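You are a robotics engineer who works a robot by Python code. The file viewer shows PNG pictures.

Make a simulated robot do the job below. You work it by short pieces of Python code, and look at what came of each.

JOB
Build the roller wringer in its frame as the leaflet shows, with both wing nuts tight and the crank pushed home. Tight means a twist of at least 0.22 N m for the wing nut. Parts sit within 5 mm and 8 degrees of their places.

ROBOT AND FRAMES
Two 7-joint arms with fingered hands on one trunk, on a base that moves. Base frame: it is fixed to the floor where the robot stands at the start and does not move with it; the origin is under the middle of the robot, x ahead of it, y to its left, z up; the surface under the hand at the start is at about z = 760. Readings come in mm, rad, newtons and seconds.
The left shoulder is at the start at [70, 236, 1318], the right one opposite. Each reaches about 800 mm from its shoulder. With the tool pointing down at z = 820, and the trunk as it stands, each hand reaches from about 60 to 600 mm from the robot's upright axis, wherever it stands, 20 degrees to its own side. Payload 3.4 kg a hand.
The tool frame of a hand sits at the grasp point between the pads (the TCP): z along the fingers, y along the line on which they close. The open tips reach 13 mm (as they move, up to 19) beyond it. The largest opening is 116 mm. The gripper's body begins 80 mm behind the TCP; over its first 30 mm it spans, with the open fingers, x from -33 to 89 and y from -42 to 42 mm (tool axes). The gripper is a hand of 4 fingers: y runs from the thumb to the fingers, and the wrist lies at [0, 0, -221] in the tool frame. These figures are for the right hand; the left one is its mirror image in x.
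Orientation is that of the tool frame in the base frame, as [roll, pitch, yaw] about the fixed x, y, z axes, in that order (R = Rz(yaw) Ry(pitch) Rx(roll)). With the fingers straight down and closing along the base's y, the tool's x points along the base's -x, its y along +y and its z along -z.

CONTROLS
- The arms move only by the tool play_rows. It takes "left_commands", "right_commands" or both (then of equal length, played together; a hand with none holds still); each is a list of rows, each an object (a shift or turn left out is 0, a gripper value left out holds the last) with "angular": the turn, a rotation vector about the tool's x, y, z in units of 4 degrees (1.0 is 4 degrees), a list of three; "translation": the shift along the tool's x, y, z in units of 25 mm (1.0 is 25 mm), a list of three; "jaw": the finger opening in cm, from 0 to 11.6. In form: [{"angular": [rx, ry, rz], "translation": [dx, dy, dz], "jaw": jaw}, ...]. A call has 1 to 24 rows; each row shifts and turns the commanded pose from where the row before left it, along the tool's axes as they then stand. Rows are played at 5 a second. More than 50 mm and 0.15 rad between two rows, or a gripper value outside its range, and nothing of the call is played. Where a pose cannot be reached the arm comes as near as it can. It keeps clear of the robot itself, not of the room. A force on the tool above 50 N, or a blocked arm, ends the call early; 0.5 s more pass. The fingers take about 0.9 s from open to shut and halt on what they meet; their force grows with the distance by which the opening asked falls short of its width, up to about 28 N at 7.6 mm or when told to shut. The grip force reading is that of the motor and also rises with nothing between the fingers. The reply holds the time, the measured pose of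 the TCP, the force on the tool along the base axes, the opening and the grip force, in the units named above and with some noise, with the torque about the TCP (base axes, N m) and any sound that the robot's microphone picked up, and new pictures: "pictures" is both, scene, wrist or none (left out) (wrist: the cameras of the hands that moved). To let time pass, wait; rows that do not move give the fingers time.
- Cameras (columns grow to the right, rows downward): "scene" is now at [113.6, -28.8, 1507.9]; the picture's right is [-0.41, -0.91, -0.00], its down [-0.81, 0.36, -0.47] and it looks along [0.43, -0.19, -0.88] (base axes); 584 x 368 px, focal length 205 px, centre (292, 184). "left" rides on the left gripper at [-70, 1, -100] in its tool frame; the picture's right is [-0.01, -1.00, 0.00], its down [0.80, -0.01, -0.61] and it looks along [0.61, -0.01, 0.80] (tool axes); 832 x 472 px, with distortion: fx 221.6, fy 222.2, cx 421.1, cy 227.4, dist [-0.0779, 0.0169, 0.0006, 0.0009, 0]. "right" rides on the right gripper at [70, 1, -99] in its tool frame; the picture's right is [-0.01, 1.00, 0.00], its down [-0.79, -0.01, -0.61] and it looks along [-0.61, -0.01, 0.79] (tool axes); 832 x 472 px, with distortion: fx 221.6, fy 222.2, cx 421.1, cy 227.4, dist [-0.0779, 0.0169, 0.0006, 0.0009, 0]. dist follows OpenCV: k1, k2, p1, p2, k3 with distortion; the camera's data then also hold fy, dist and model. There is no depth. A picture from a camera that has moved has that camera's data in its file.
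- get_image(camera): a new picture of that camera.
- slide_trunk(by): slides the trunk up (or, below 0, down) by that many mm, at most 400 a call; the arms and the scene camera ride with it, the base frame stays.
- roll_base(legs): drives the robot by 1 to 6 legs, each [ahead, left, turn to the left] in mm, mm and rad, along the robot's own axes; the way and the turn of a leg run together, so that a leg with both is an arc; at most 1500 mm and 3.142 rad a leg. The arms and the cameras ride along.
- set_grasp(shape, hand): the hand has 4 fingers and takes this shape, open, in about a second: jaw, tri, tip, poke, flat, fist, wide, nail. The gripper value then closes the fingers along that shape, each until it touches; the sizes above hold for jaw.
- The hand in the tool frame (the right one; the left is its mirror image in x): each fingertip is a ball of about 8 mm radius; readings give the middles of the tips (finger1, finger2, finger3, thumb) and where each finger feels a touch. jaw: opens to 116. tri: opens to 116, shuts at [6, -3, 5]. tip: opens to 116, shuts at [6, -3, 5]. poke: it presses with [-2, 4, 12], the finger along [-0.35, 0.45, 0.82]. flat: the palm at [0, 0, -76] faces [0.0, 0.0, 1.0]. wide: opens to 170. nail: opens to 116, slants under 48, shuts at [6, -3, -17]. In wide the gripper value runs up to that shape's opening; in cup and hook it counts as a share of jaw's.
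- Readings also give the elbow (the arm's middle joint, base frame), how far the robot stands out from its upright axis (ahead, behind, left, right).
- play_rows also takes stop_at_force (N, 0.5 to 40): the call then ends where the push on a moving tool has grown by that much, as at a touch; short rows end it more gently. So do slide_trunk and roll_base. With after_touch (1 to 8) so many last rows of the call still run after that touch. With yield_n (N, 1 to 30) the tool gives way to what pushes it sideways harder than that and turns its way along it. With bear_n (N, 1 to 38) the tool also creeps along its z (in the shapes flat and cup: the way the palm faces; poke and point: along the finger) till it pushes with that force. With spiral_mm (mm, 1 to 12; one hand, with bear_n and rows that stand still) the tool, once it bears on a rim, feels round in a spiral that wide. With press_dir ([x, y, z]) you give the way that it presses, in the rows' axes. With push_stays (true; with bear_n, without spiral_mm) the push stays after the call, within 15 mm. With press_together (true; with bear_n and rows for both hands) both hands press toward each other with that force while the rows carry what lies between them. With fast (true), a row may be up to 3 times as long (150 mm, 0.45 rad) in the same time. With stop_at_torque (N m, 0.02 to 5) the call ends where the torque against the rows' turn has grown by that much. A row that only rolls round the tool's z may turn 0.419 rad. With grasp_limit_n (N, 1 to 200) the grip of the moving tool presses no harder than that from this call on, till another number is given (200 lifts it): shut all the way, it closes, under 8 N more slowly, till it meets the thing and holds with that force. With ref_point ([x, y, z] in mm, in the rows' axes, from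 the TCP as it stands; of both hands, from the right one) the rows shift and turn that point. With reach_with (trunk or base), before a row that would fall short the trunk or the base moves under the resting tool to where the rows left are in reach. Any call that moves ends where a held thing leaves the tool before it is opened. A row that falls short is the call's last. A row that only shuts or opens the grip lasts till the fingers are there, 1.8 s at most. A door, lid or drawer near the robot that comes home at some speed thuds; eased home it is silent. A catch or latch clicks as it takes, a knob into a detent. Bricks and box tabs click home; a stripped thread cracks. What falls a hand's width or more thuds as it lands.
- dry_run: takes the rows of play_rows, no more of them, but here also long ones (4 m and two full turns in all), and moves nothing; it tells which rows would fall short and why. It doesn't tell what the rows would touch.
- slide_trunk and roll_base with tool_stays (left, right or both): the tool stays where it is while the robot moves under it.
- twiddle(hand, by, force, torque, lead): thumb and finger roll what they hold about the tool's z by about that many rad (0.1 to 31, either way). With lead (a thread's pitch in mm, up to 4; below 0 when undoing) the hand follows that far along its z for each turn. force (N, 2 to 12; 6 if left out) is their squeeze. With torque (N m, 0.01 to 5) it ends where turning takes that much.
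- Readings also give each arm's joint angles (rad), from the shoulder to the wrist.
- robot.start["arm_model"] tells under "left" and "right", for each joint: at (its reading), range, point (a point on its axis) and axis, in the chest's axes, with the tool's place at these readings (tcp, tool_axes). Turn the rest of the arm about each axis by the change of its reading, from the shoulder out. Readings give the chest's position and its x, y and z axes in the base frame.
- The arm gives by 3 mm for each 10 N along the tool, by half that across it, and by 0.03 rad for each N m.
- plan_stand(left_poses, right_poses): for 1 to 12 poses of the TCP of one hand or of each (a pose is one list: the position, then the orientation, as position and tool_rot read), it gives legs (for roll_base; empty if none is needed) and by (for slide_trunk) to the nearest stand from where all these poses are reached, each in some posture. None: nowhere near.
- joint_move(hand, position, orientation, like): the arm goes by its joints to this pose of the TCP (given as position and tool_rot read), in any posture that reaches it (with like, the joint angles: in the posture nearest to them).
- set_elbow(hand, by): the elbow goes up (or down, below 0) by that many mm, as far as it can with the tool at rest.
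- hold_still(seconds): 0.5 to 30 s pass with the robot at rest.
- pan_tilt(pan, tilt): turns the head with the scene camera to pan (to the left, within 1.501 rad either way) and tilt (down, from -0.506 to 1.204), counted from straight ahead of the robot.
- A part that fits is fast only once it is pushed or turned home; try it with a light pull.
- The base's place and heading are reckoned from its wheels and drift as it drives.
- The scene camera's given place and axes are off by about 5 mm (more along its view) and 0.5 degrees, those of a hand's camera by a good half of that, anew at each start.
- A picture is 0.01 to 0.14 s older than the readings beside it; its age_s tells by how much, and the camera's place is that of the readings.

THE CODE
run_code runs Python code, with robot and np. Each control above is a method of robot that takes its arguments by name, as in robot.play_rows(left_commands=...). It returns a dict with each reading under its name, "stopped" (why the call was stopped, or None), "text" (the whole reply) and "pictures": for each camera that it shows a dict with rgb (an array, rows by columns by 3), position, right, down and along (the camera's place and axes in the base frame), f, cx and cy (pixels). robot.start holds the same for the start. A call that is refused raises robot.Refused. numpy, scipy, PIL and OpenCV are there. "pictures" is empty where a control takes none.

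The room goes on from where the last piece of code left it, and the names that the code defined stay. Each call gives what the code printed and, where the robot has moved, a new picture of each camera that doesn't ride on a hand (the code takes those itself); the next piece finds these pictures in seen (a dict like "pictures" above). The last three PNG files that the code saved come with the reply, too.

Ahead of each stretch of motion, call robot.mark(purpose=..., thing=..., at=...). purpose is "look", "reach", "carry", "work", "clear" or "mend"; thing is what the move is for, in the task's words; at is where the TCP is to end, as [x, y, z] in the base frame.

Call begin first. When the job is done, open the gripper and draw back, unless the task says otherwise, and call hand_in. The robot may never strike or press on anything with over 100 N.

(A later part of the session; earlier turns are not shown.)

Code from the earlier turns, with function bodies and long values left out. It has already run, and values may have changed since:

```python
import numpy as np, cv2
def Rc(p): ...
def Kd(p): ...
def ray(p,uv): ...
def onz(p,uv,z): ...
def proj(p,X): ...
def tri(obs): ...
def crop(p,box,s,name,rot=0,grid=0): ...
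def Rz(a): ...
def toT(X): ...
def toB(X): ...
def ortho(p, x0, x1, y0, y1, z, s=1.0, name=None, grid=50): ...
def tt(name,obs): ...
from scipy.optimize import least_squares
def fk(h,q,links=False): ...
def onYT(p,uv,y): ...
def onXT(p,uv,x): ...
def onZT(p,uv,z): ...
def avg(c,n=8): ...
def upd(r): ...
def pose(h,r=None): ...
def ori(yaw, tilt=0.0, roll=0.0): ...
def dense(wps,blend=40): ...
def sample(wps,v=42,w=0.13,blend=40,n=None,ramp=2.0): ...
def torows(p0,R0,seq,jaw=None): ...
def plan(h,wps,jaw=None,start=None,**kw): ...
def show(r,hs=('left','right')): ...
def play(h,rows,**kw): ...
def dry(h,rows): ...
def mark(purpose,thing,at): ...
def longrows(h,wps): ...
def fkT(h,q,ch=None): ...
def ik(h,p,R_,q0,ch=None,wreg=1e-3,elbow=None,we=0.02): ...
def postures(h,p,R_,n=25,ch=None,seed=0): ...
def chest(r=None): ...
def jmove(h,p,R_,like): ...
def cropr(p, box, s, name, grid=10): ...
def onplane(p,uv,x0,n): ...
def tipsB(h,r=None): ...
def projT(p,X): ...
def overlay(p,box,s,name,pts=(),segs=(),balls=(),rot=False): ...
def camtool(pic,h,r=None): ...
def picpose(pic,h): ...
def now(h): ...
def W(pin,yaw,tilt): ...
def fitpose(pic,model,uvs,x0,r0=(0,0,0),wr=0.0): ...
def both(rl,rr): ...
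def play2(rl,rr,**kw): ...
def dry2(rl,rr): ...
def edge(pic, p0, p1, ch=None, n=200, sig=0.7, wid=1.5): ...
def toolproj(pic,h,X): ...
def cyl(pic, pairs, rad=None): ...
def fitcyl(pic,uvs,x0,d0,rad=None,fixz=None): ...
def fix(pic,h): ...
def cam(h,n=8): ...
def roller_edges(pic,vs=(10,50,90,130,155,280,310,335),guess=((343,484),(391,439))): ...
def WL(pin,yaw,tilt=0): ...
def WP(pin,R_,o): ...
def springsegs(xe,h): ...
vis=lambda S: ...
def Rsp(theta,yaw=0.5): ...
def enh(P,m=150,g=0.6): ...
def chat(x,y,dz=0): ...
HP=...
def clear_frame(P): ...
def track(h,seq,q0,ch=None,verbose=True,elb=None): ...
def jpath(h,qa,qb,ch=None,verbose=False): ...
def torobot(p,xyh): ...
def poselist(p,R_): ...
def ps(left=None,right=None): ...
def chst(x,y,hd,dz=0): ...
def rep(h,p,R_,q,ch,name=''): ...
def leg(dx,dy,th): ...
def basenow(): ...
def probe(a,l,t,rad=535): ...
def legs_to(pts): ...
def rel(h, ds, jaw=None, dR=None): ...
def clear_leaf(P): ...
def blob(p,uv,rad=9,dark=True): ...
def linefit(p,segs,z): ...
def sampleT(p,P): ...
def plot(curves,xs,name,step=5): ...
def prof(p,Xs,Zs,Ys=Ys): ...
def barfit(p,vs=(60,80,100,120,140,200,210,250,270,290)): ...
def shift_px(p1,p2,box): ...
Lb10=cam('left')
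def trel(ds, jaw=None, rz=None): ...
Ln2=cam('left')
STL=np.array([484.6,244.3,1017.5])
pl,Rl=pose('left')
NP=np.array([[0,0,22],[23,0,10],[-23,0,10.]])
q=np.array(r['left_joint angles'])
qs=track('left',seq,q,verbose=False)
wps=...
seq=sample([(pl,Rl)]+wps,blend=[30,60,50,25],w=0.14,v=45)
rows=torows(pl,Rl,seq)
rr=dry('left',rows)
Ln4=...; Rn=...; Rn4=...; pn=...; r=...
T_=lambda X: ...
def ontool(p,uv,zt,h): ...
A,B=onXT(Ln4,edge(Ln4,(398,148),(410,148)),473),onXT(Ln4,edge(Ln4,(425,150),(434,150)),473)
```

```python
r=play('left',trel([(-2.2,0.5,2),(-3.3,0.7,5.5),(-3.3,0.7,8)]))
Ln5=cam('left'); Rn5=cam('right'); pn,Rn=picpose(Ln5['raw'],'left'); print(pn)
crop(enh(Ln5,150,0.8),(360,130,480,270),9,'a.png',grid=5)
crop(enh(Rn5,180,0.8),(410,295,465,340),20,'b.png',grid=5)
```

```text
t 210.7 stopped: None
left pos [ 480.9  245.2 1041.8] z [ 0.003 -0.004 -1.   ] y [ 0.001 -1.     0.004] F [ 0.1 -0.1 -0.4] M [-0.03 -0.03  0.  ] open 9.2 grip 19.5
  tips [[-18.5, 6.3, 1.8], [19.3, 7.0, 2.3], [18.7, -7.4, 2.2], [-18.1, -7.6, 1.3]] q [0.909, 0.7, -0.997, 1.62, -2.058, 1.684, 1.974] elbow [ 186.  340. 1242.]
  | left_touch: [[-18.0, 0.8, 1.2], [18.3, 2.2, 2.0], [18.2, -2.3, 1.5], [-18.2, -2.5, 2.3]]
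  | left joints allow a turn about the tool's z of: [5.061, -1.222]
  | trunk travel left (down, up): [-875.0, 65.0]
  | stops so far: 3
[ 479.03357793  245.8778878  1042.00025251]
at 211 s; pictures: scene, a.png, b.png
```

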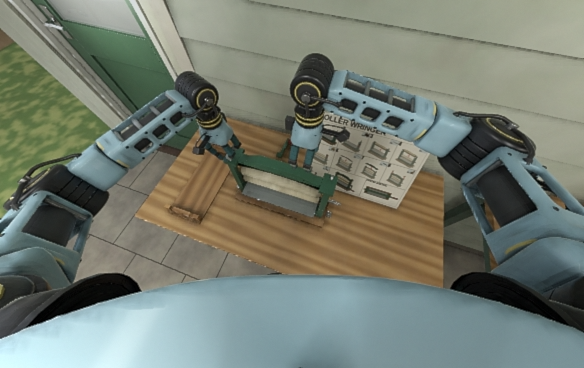

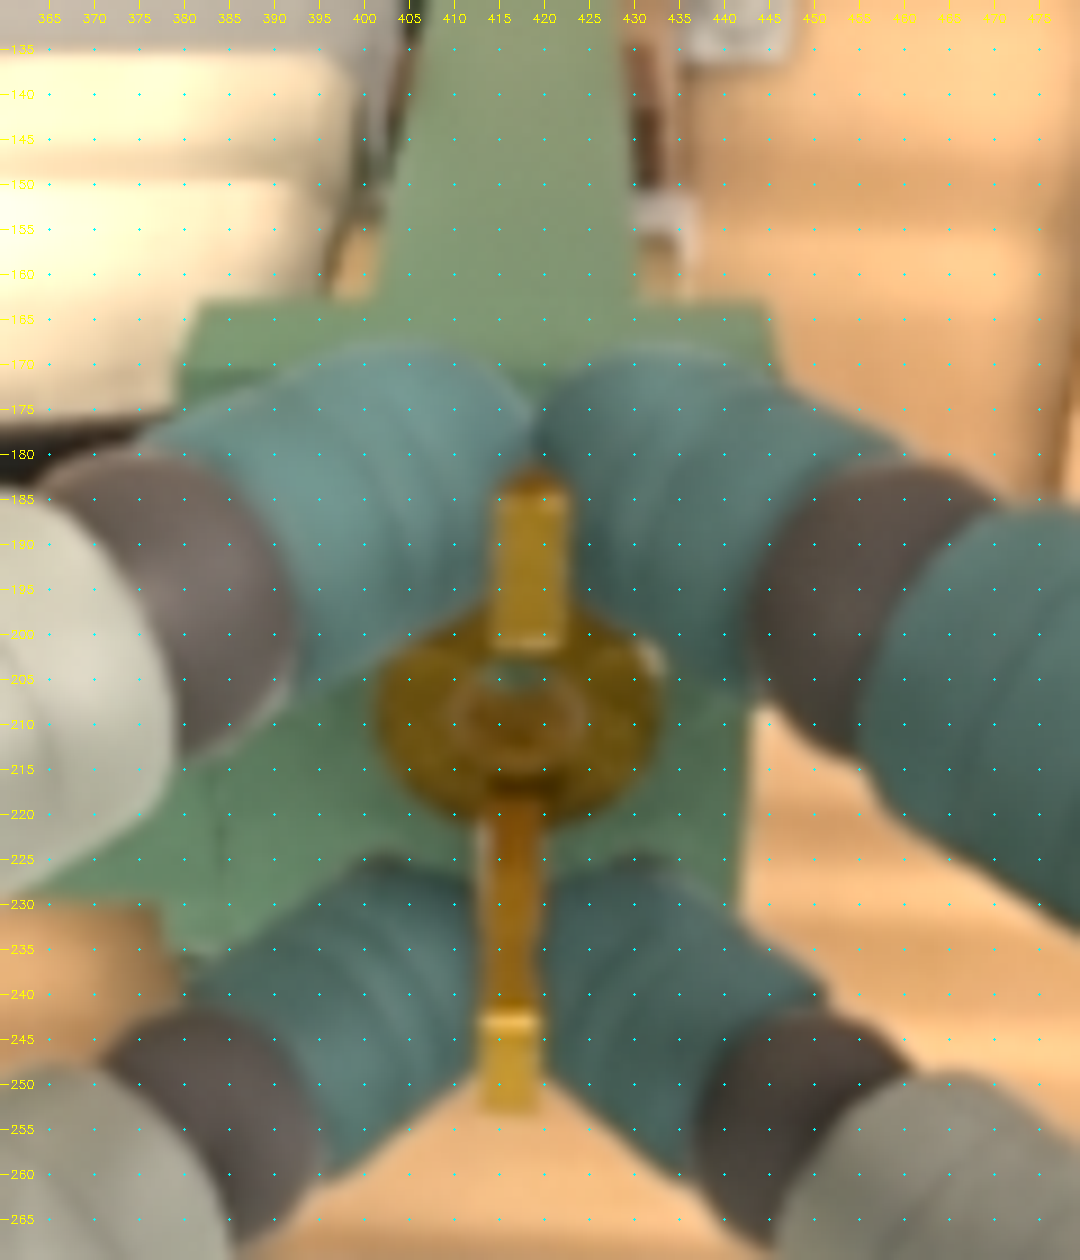

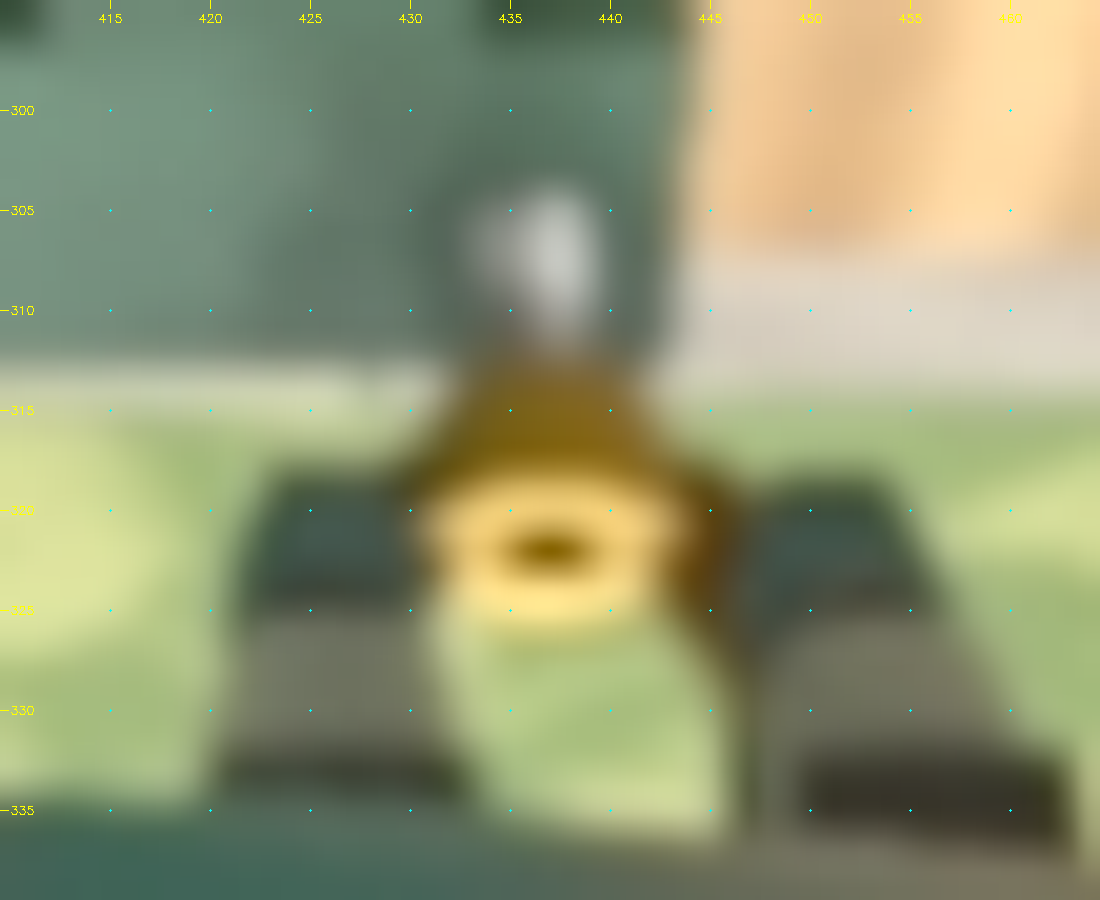

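```python
A,B=onZT(Ln5,(378.7,170.6),1001.5),onZT(Ln5,(446.3,171),1001.5); print('pad front corners',T_(A),T_(B),np.linalg.norm(A-B).round(1))
A,B=onXT(Ln5,edge(Ln5,(396,159),(406,159)),471),onXT(Ln5,edge(Ln5,(425,160),(433,160)),471); print('post',T_(A),T_(B),T_((A+B)/2))
print('right cam: stud',onYT(Rn5,(436.1,306),244.3).round(1),'nut',onYT(Rn5,(437,322),244.3).round(1))
print('hub in tool',ontool(Ln5,(417.1,209.4),11,'left').round(2))
```

```text
pad front corners [-10.33  25.75  40.59] [-10.45 -19.36  40.35] 45.1
post [-8.35 15.56 67.85] [-8.31 -9.93 66.25] [-8.33  2.81 67.05]
right cam: stud [ 481.7  244.3 1003.6] nut [ 481.7  244.3 1031.2]
hub in tool [ 1.19 -0.28 11.  ]
at 211 s; pictures: none, as the robot has not moved
```

```python
r=play('left',trel([(0.2,1.6,0.5),(0.2,1.8,1.5),(0.2,1.8,3),(0.2,1.8,4.5),(0.2,1.8,6),(0.2,1.8,7.5),(0.2,1.8,9),(0.2,1.8,10.5)]),stop_at_force=3)
def lookL():
    global Ln,Rn_,pn,Rn
    Ln=cam('left'); Rn_=cam('right'); pn,Rn=picpose(Ln['raw'],'left'); print(pn)
    crop(enh(Ln,150,0.8),(360,130,480,270),9,'a.png',grid=5)
    crop(enh(Rn_,180,0.8),(410,295,465,340),20,'b.png',grid=5)
lookL(); Ln6,Rn6=Ln,Rn_
```

```text
t 213.6 stopped: None
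left pos [ 480.4  242.4 1031.3] z [ 0.003 -0.004 -1.   ] y [ 0.001 -1.     0.004] F [-0.4  2.6 -0.4] M [0.05 0.02 0.01] open 9.1 grip 20.0
  tips [[-18.5, 6.3, 1.8], [19.3, 7.0, 2.3], [18.7, -7.4, 2.2], [-17.9, -8.5, 3.3]] q [0.895, 0.689, -1.009, 1.609, -2.075, 1.662, 1.977] elbow [ 189.  336. 1239.]
  | left_touch: [[-17.9, 0.9, 2.0], [19.6, 1.7, 2.3], [17.3, -2.2, 2.2], [-18.2, -2.8, 3.3]]
  | left joints allow a turn about the tool's z of: [5.061, -1.396]
  | trunk travel left (down, up): [-875.0, 65.0]
  | stops so far: 3
[ 479.17557737  244.40733267 1030.72264951]
at 214 s; pictures: scene, a.png, b.png
```

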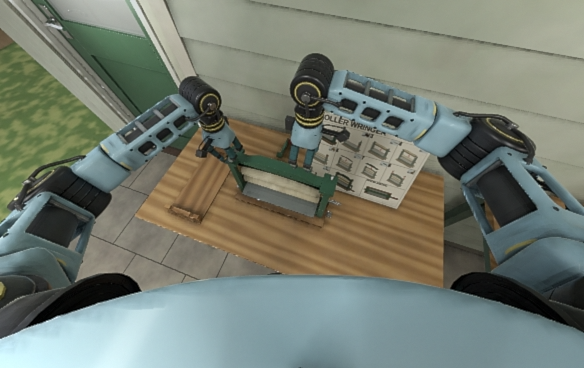

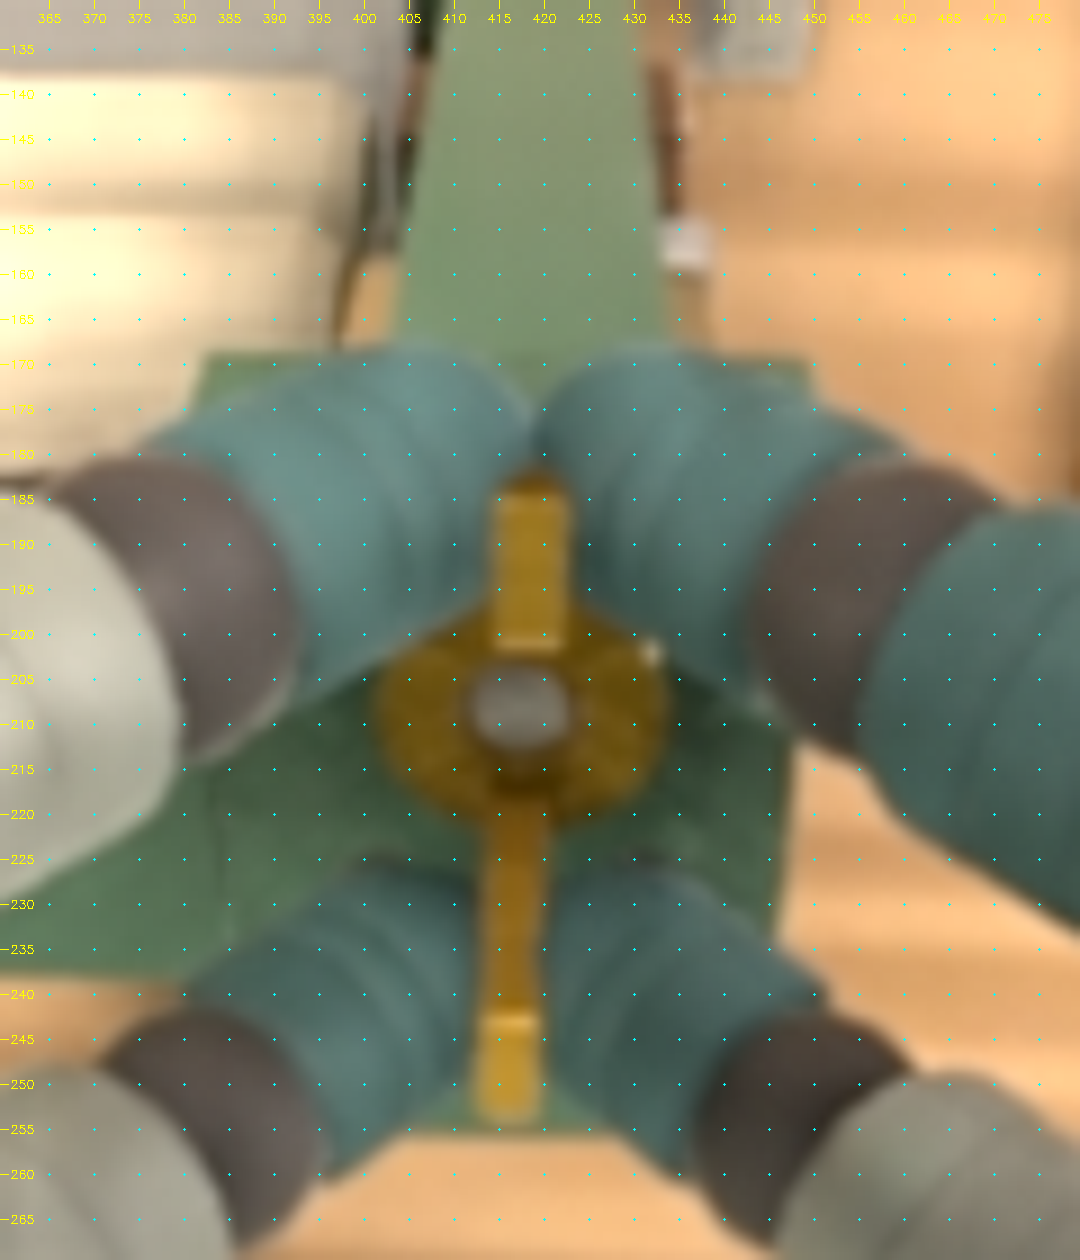

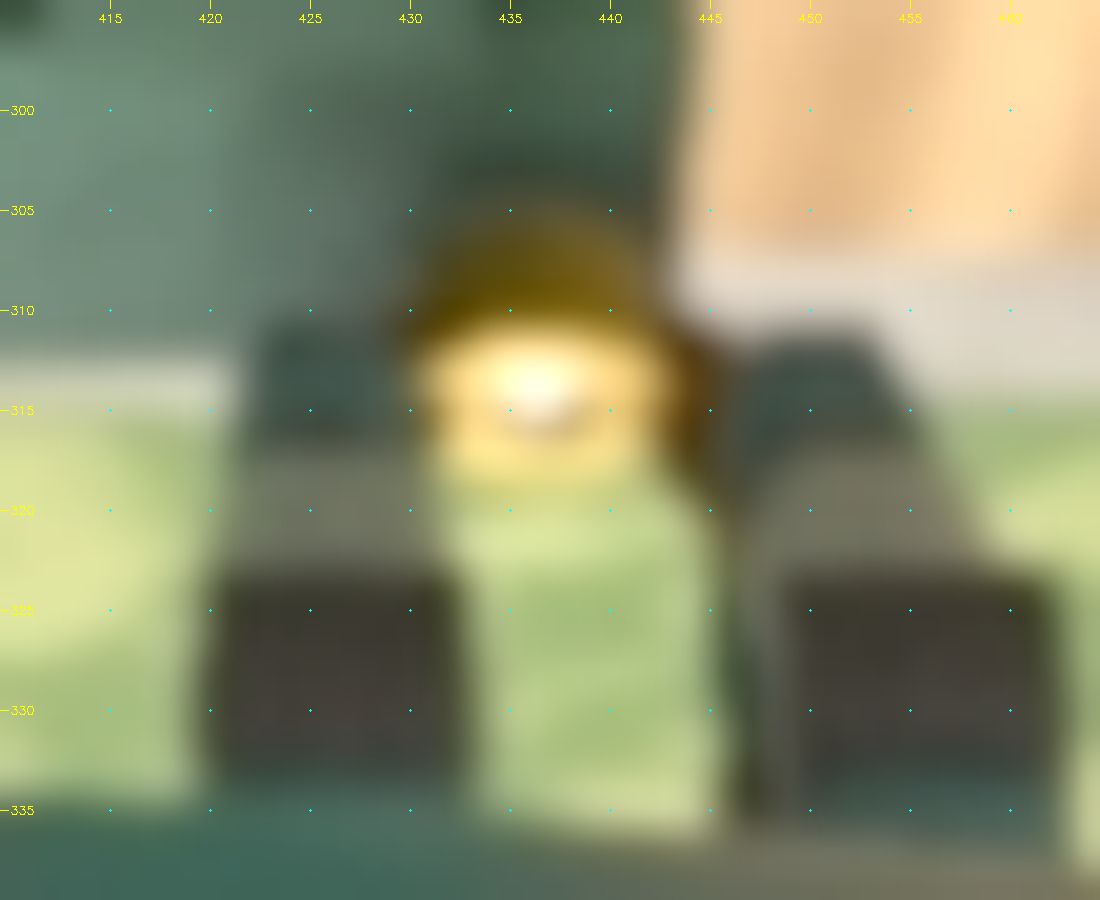

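```python
r=play('left',trel([(0,-0.5,1.2),(0,-0.6,2.4),(0,-0.6,3.6),(0,-0.6,4.8),(0,-0.6,6),(0,-0.6,7.2),(0,-0.6,8.4),(0,-0.6,9.6)]),stop_at_force=4)
lookL(); Ln7,Rn7=Ln,Rn_
print('hub z by right cam',onYT(Rn_,blob(Rn_,(436.3,311),2,dark=False),244.3))
```

```text
t 215.0 stopped: stopped in row 4 (left hand): the force on the tool changed by as much as was asked; the commanded pose now lies on the row's line, as far along as the tool got
left pos [ 480.3  242.5 1031.3] z [ 0.003 -0.004 -1.   ] y [ 0.001 -1.     0.004] F [-0.8  1.  -0.7] M [-0.02  0.04  0.02] open 8.9 grip 20.5
  tips [[-18.5, 6.3, 1.8], [19.3, 7.0, 2.3], [18.7, -7.4, 2.2], [-17.9, -8.5, 3.3]] q [0.895, 0.689, -1.009, 1.606, -2.073, 1.662, 1.974] elbow [ 189.  336. 1239.]
  | left_touch: [[-16.5, 1.4, 2.4], [18.7, 1.6, 2.8], [17.6, -2.0, 1.9], [-18.4, -3.6, 3.3]]
  | left joints allow a turn about the tool's z of: [5.061, -1.396]
  | trunk travel left (down, up): [-875.0, 65.0]
  | stops so far: 3
  | stopped in row 4 (left hand): the force on the tool changed by as much as was asked; the commanded pose now lies on the row's line, as far along as the tool got
[ 479.20662445  244.48579717 1030.70817292]
hub z by right cam [ 482.65111401  244.3        1014.41351555]
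at 215 s; pictures: scene, a.png, b.png
```

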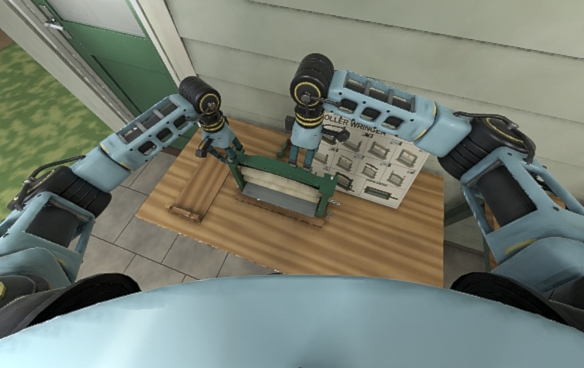

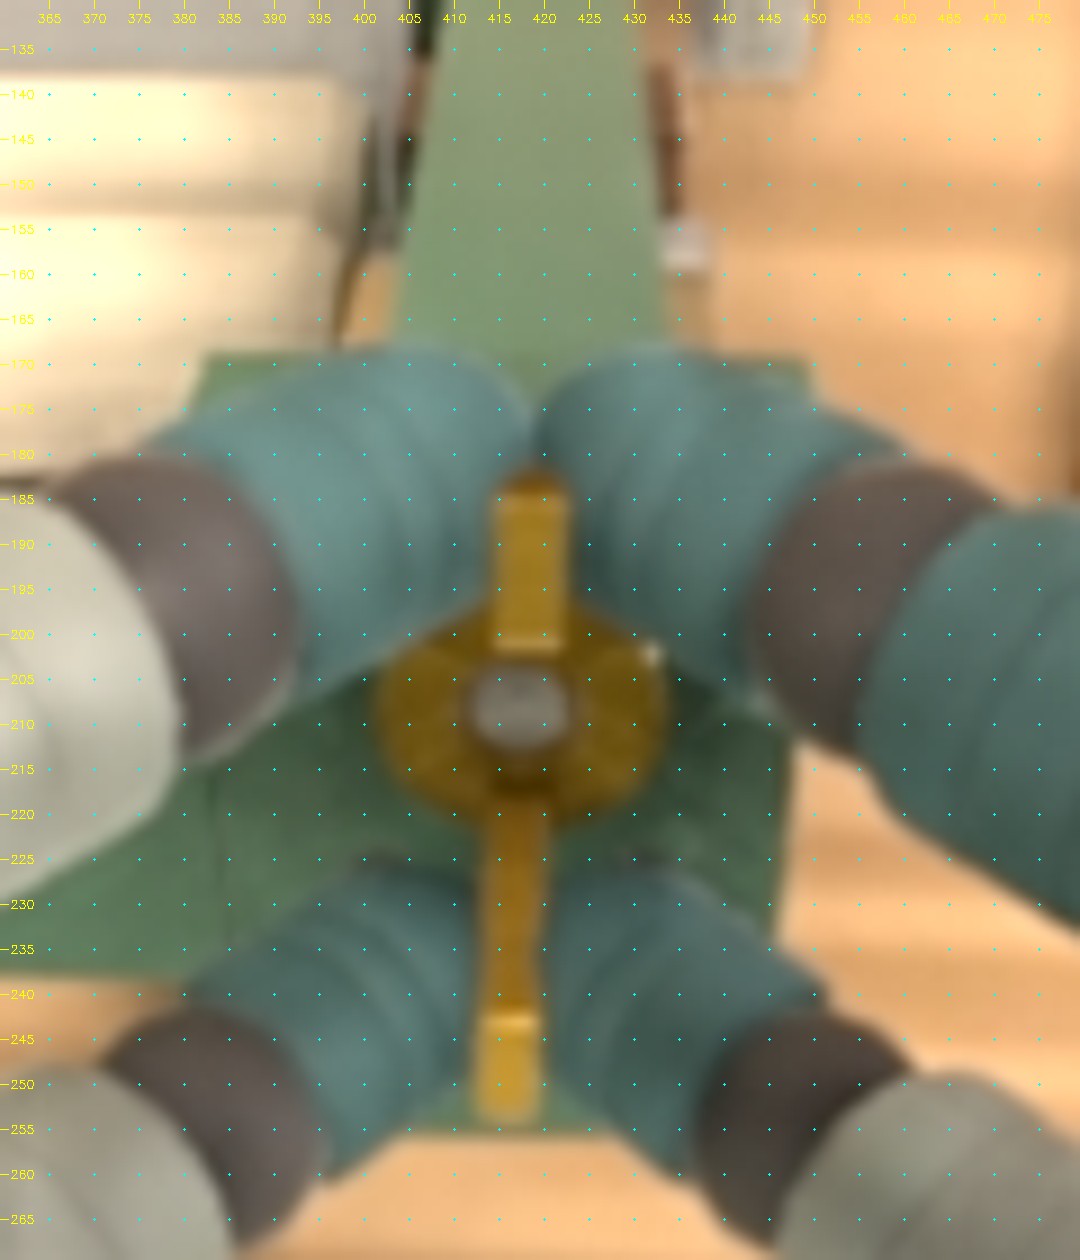

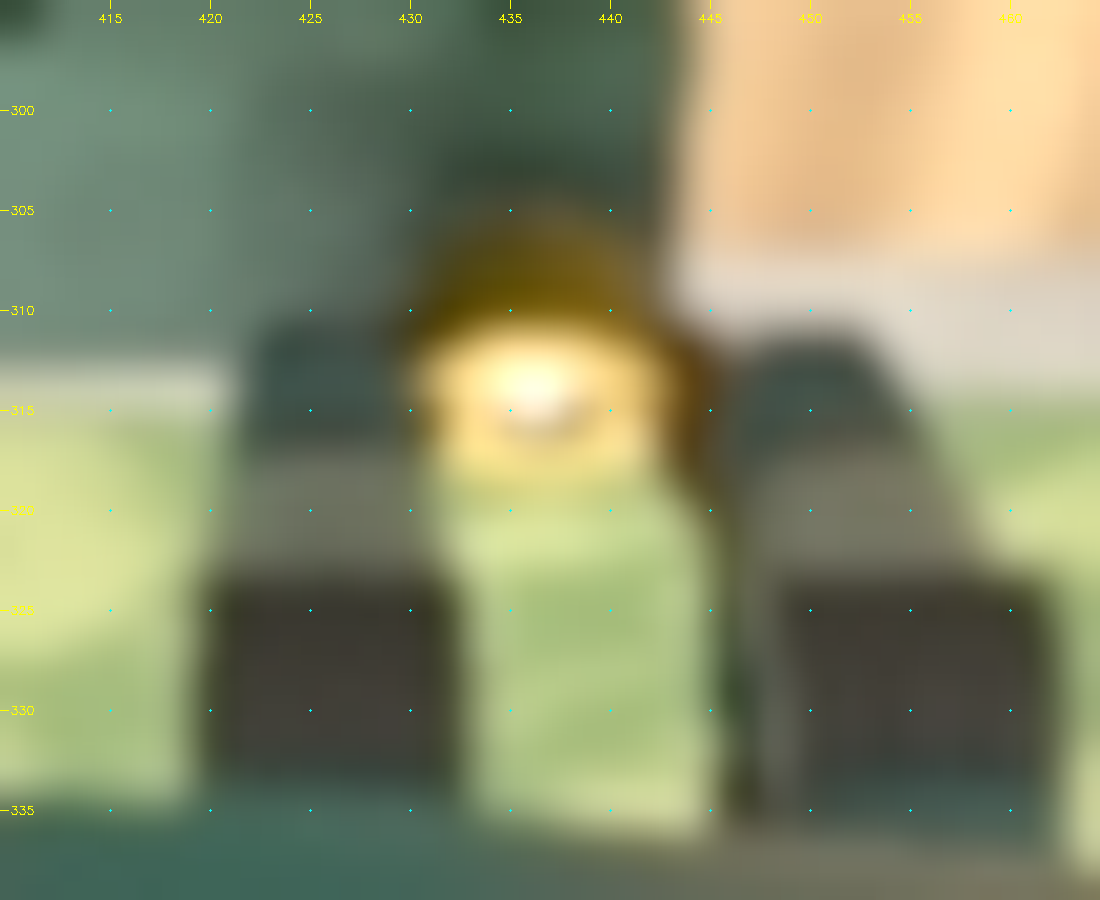

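```python
def rollrows(ang,step=0.36,dz=0.0,jaw=None):
    n=int(np.ceil(abs(ang)/step))+1; w=np.ones(n); w[0]=w[-1]=0.5; w/=w.sum()
    rows=[{'angular':[0,0,float(np.degrees(ang*x)/4)]} for x in w]
    if dz: 
        for row,x in zip(rows,w): row['translation']=[0,0,float(dz*x/25)]
    if jaw is not None: rows[0]['jaw']=jaw
    return rows
rows=rollrows(4.71,0.3)
try:
    print(robot.dry_run(left_commands=rows,ref_point=[1.2,-0.3,0])['text'])
except Exception as e: print('ref',e)
try:
    print(robot.dry_run(left_commands=rollrows(4.71,0.3,dz=1.0))['text'])
except Exception as e: print('dz',e)
print(robot.dry_run(left_commands=rollrows(4.9,0.4)+rollrows(-6.283,0.4)[:10])['text'])
```

```text
every row is in reach
left fingertips at the last pose, as now bent (base frame): [[536.0, 6.0, 1029.0], [552.0, 41.0, 1029.0], [539.0, 46.0, 1029.0], [524.0, 13.0, 1028.0]]
every row is in reach
left fingertips at the last pose, as now bent (base frame): [[535.0, 8.0, 1028.0], [551.0, 42.0, 1028.0], [538.0, 48.0, 1028.0], [523.0, 14.0, 1027.0]]
every row is in reach
left fingertips at the last pose, as now bent (base frame): [[531.0, 47.0, 1029.0], [530.0, 9.0, 1029.0], [544.0, 9.0, 1029.0], [545.0, 46.0, 1028.0]]
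at 215 s; pictures: scene
```

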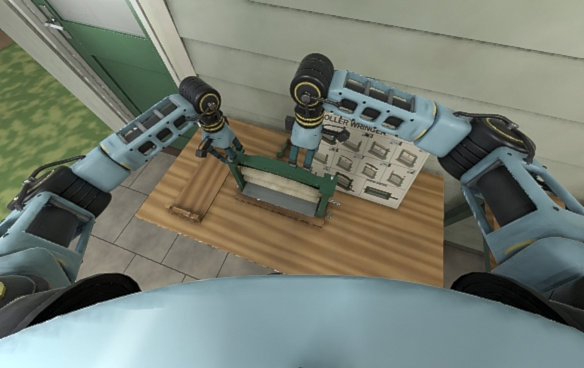

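```python
mark('work','wing nut',[481,244,1025])
try:
    r=play('left',rollrows(4.71,0.3),ref_point=[1.2,-0.3,0],bear_n=3,stop_at_torque=0.15)
    lookL(); Ln8,Rn8=Ln,Rn_
except robot.Refused as e: print('refused',e)
```

```text
t 218.9 stopped: None
left pos [ 482.3  242.5 1029.5] z [ 0.005 -0.005 -1.   ] y [1.    0.001 0.005] F [1.8 1.2 2.2] M [0.01 0.   0.04] open 9.3 grip 20.3
  tips [[-18.5, 6.3, 1.8], [19.3, 7.0, 2.3], [18.7, -7.4, 2.2], [-19.0, -8.3, 3.0]] q [1.199, 0.768, -1.426, 1.597, -1.84, 1.456, -2.66] elbow [ 199.  353. 1293.]
  | left_touch: [[-17.7, 1.2, 2.4], [18.6, 2.4, 1.8], [17.6, -1.9, 1.7], [-18.9, -2.4, 2.9]]
  | left joints allow a turn about the tool's z of: [0.349, -6.109]
  | trunk travel left (down, up): [-875.0, 65.0]
  | stops so far: 3
[ 482.74460993  242.96048539 1029.96141105]
at 219 s; pictures: scene, a.png, b.png
```

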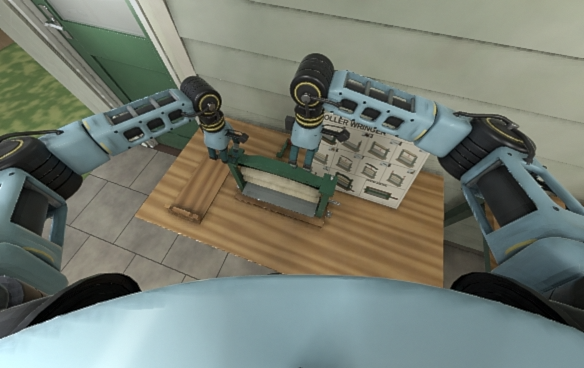

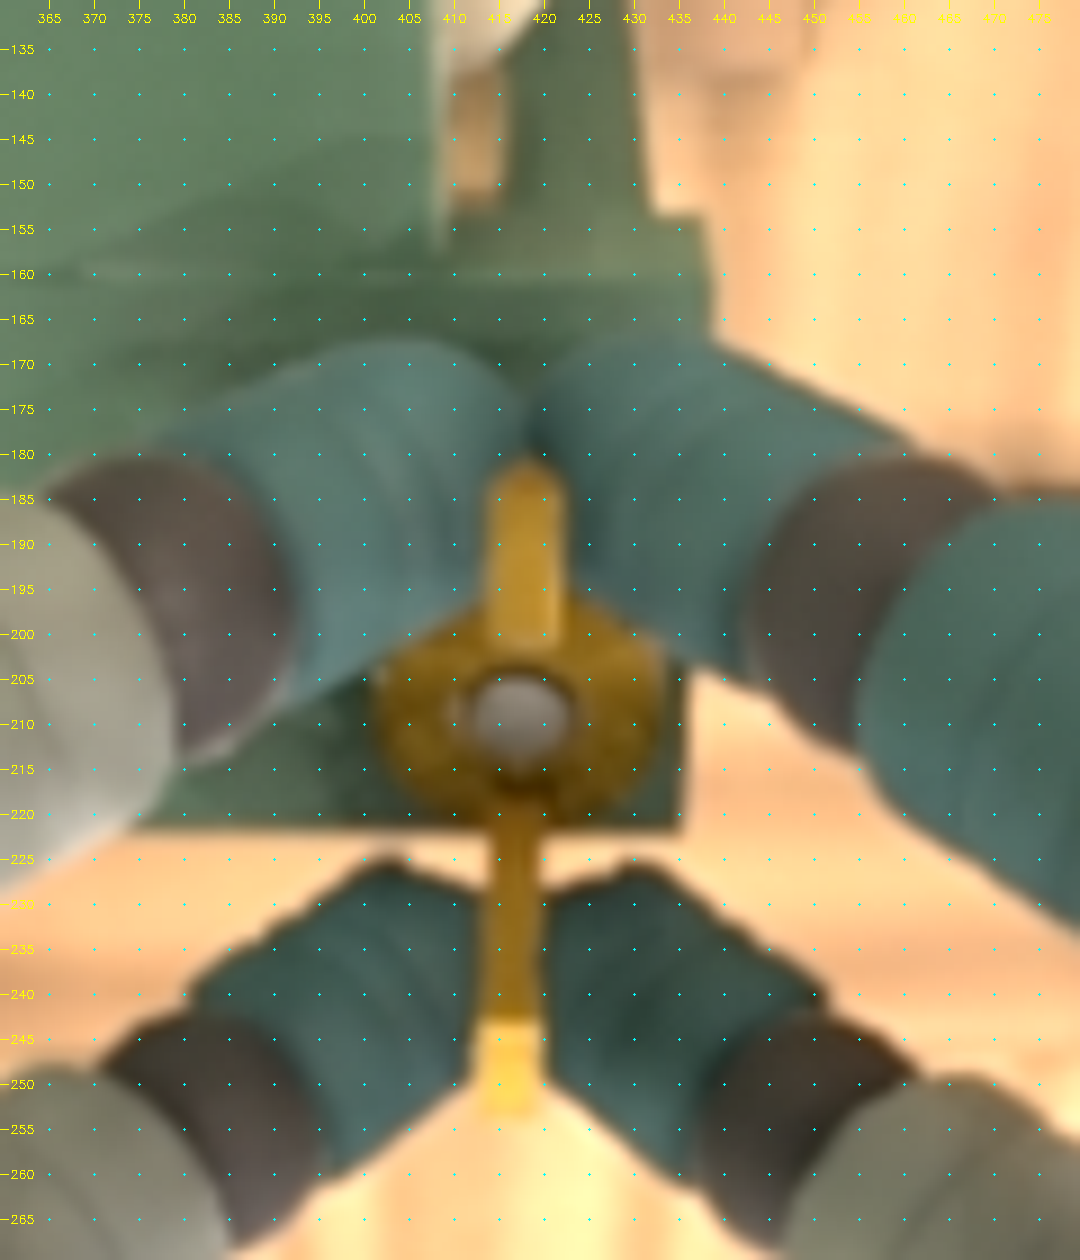

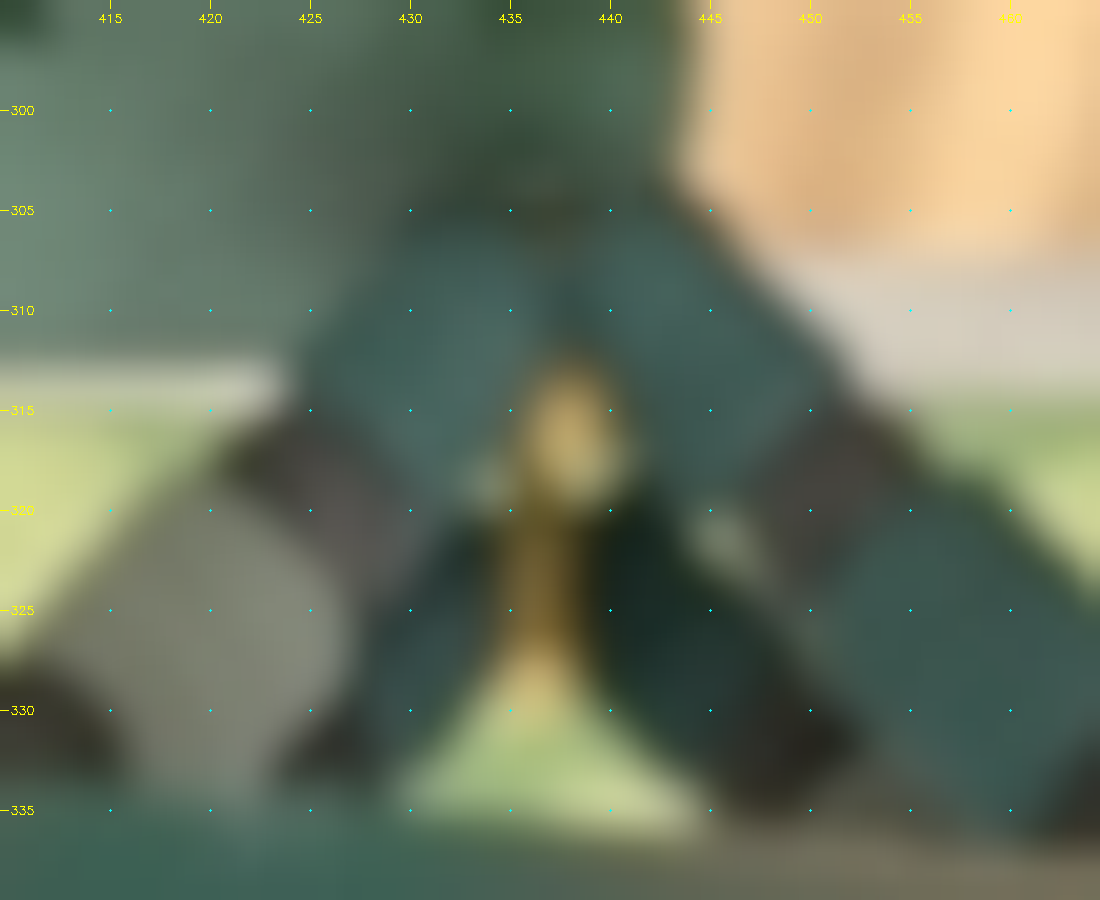

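```python
def brief(h,r):
    p,R_=pose(h,r); print(f"t {r['time']} pos {p.round(1)} yaw {np.degrees(np.arctan2(-R_[1,0],-R_[0,0])):.0f} F {toT(r[h+'_force']).round(1)} M {toT(r[h+'_moment']).round(2)} open {r[h+'_opening']} grip {r[h+'_grasp_force']} q7 {r[h+'_joint angles'][6]}", r['stopped'] or '', [l for l in r['text'].split('\n') if 'sound' in l or 'click' in l or 'crack' in l])
def regrip(h,back=np.pi,shift=(0,0,0),lim=10):
    rows=[{'jaw':4.4}]+rollrows(-back,0.40)
    rows[1]['translation']=[float(x)/25 for x in shift]
    rows[-1]['jaw']=3.0
    rows+=[{'jaw':0.0}]
    r=upd(robot.play_rows(**{h+'_commands':rows},grasp_limit_n=lim)); brief(h,r); return r
def stroke(h,ang=np.pi,dz=0.7,step=0.40,tq=0.1):
    r=upd(robot.play_rows(**{h+'_commands':rollrows(ang,step,dz=dz)},stop_at_torque=tq)); brief(h,r); return r
r=regrip('left',shift=(1.0,-0.3,0.5))
lookL()
```

```text
t 224.0 pos [ 481.4  242.4 1027.1] yaw 90 F [ 2.5 -0.4  0. ] M [-0.01  0.01 -0.02] open 0.1 grip 10.4 q7 0.442  []
[ 482.40148536  242.38429551 1026.9675856 ]
at 224 s; pictures: scene, a.png, b.png
```

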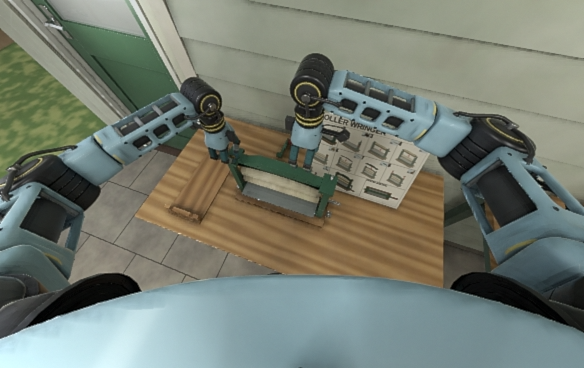

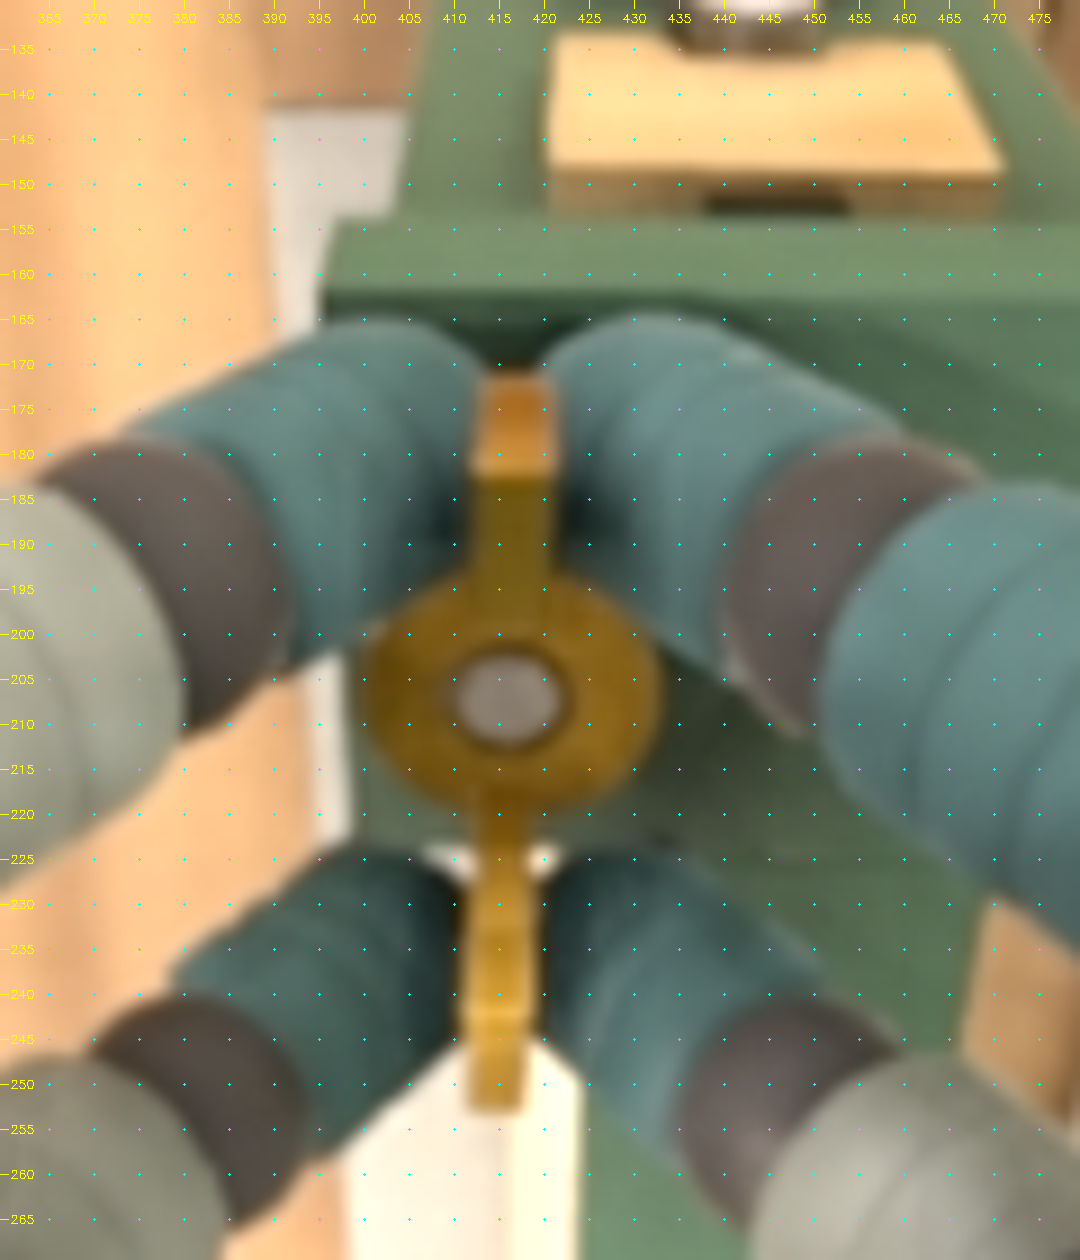

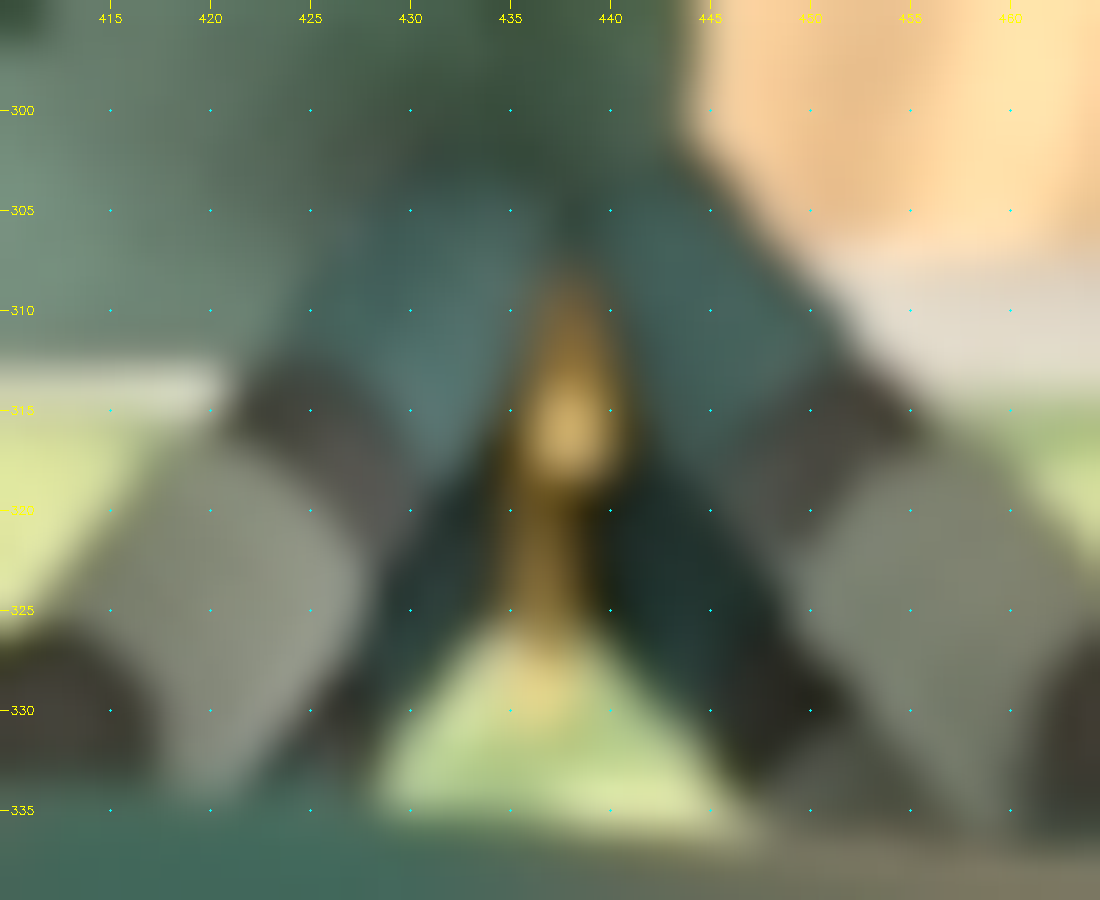

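```python
def nutfit(p,h,hub,far,near):
    # fit x,y,z of the hub top in the tool frame from hub centre and the two outer wing-top corners
    s=1 if h=='left' else -1
    pn,Rn=picpose(p['raw'],h)
    M=np.array([[0,0,0],[22.5*s,0,-13.2],[-22.5*s,0,-13.2]]); uv=np.array([hub,far,near],float)
    f=lambda x:(projT(p,pn+(M+x)@Rn.T)-uv).ravel()
    o=least_squares(f,[0,0,10.]); return o.x.round(2),np.abs(o.fun).max().round(2)
print(nutfit(Ln7,'left',(417.3,209.4),(416,253.8),(418.5,184.3)))
print(nutfit(Ln2,'left',(418.2,209.3),(418.2,253.3),(417.3,186)))
print(nutfit(Ln,'left',(416.2,206.6),(414.7,253.2),(416.8,182.3)))
print(r['left_fingertips'],r.get('left_touch'))
```

```text
(array([-0.06, -0.56,  8.96]), np.float64(1.31))
(array([ 2.08, -0.8 , 11.79]), np.float64(0.65))
(array([-1.85,  0.16,  7.95]), np.float64(1.36))
[[-18.9, 8.2, 4.2], [19.5, 9.1, 4.6], [20.0, -7.3, 4.0], [-19.2, -7.5, 5.2]] [[-18.0, 1.5, 4.0], [18.9, 2.0, 4.2], [18.1, -0.9, 4.4], [-19.3, -2.2, 5.6]]
at 224 s; pictures: none, as the robot has not moved
```

```python
def stroke(h,ang=np.pi,dz=0.7,step=0.40,tq=0.1,ref=None):
    kw={'ref_point':[float(x) for x in ref]} if ref is not None else {}
    r=upd(robot.play_rows(**{h+'_commands':rollrows(ang,step,dz=dz)},stop_at_torque=tq,**kw)); brief(h,r); return r
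r=stroke('left',ref=[-1.3,0.3,0])
if not r['stopped']:
    La_=cam('left',4)
    r=regrip('left',shift=(-1.3,0.3,-1.0))
    r=stroke('left')
lookL()
crop(enh(La_,150,0.8),(360,130,480,270),9,'c.png',grid=5)
```

```text
t 226.4 pos [ 482.6  245.7 1026.5] yaw -90 F [ 0.6 -2.  -0.1] M [0.05 0.03 0.04] open 0.1 grip 10.3 q7 -2.662  []
t 231.9 pos [ 481.4  243.3 1028.6] yaw 90 F [ 1.6 -0.9 -0.1] M [-0.03  0.02 -0.01] open 1.9 grip 9.5 q7 0.44  []
t 234.3 pos [ 483.4  243.  1027.4] yaw -90 F [ 4.3 -1.8  0.5] M [-0.06  0.01  0.02] open 1.4 grip 9.7 q7 -2.656  []
[ 481.30663463  243.81799358 1028.10586437]
at 234 s; pictures: scene, a.png, b.png, c.png
```

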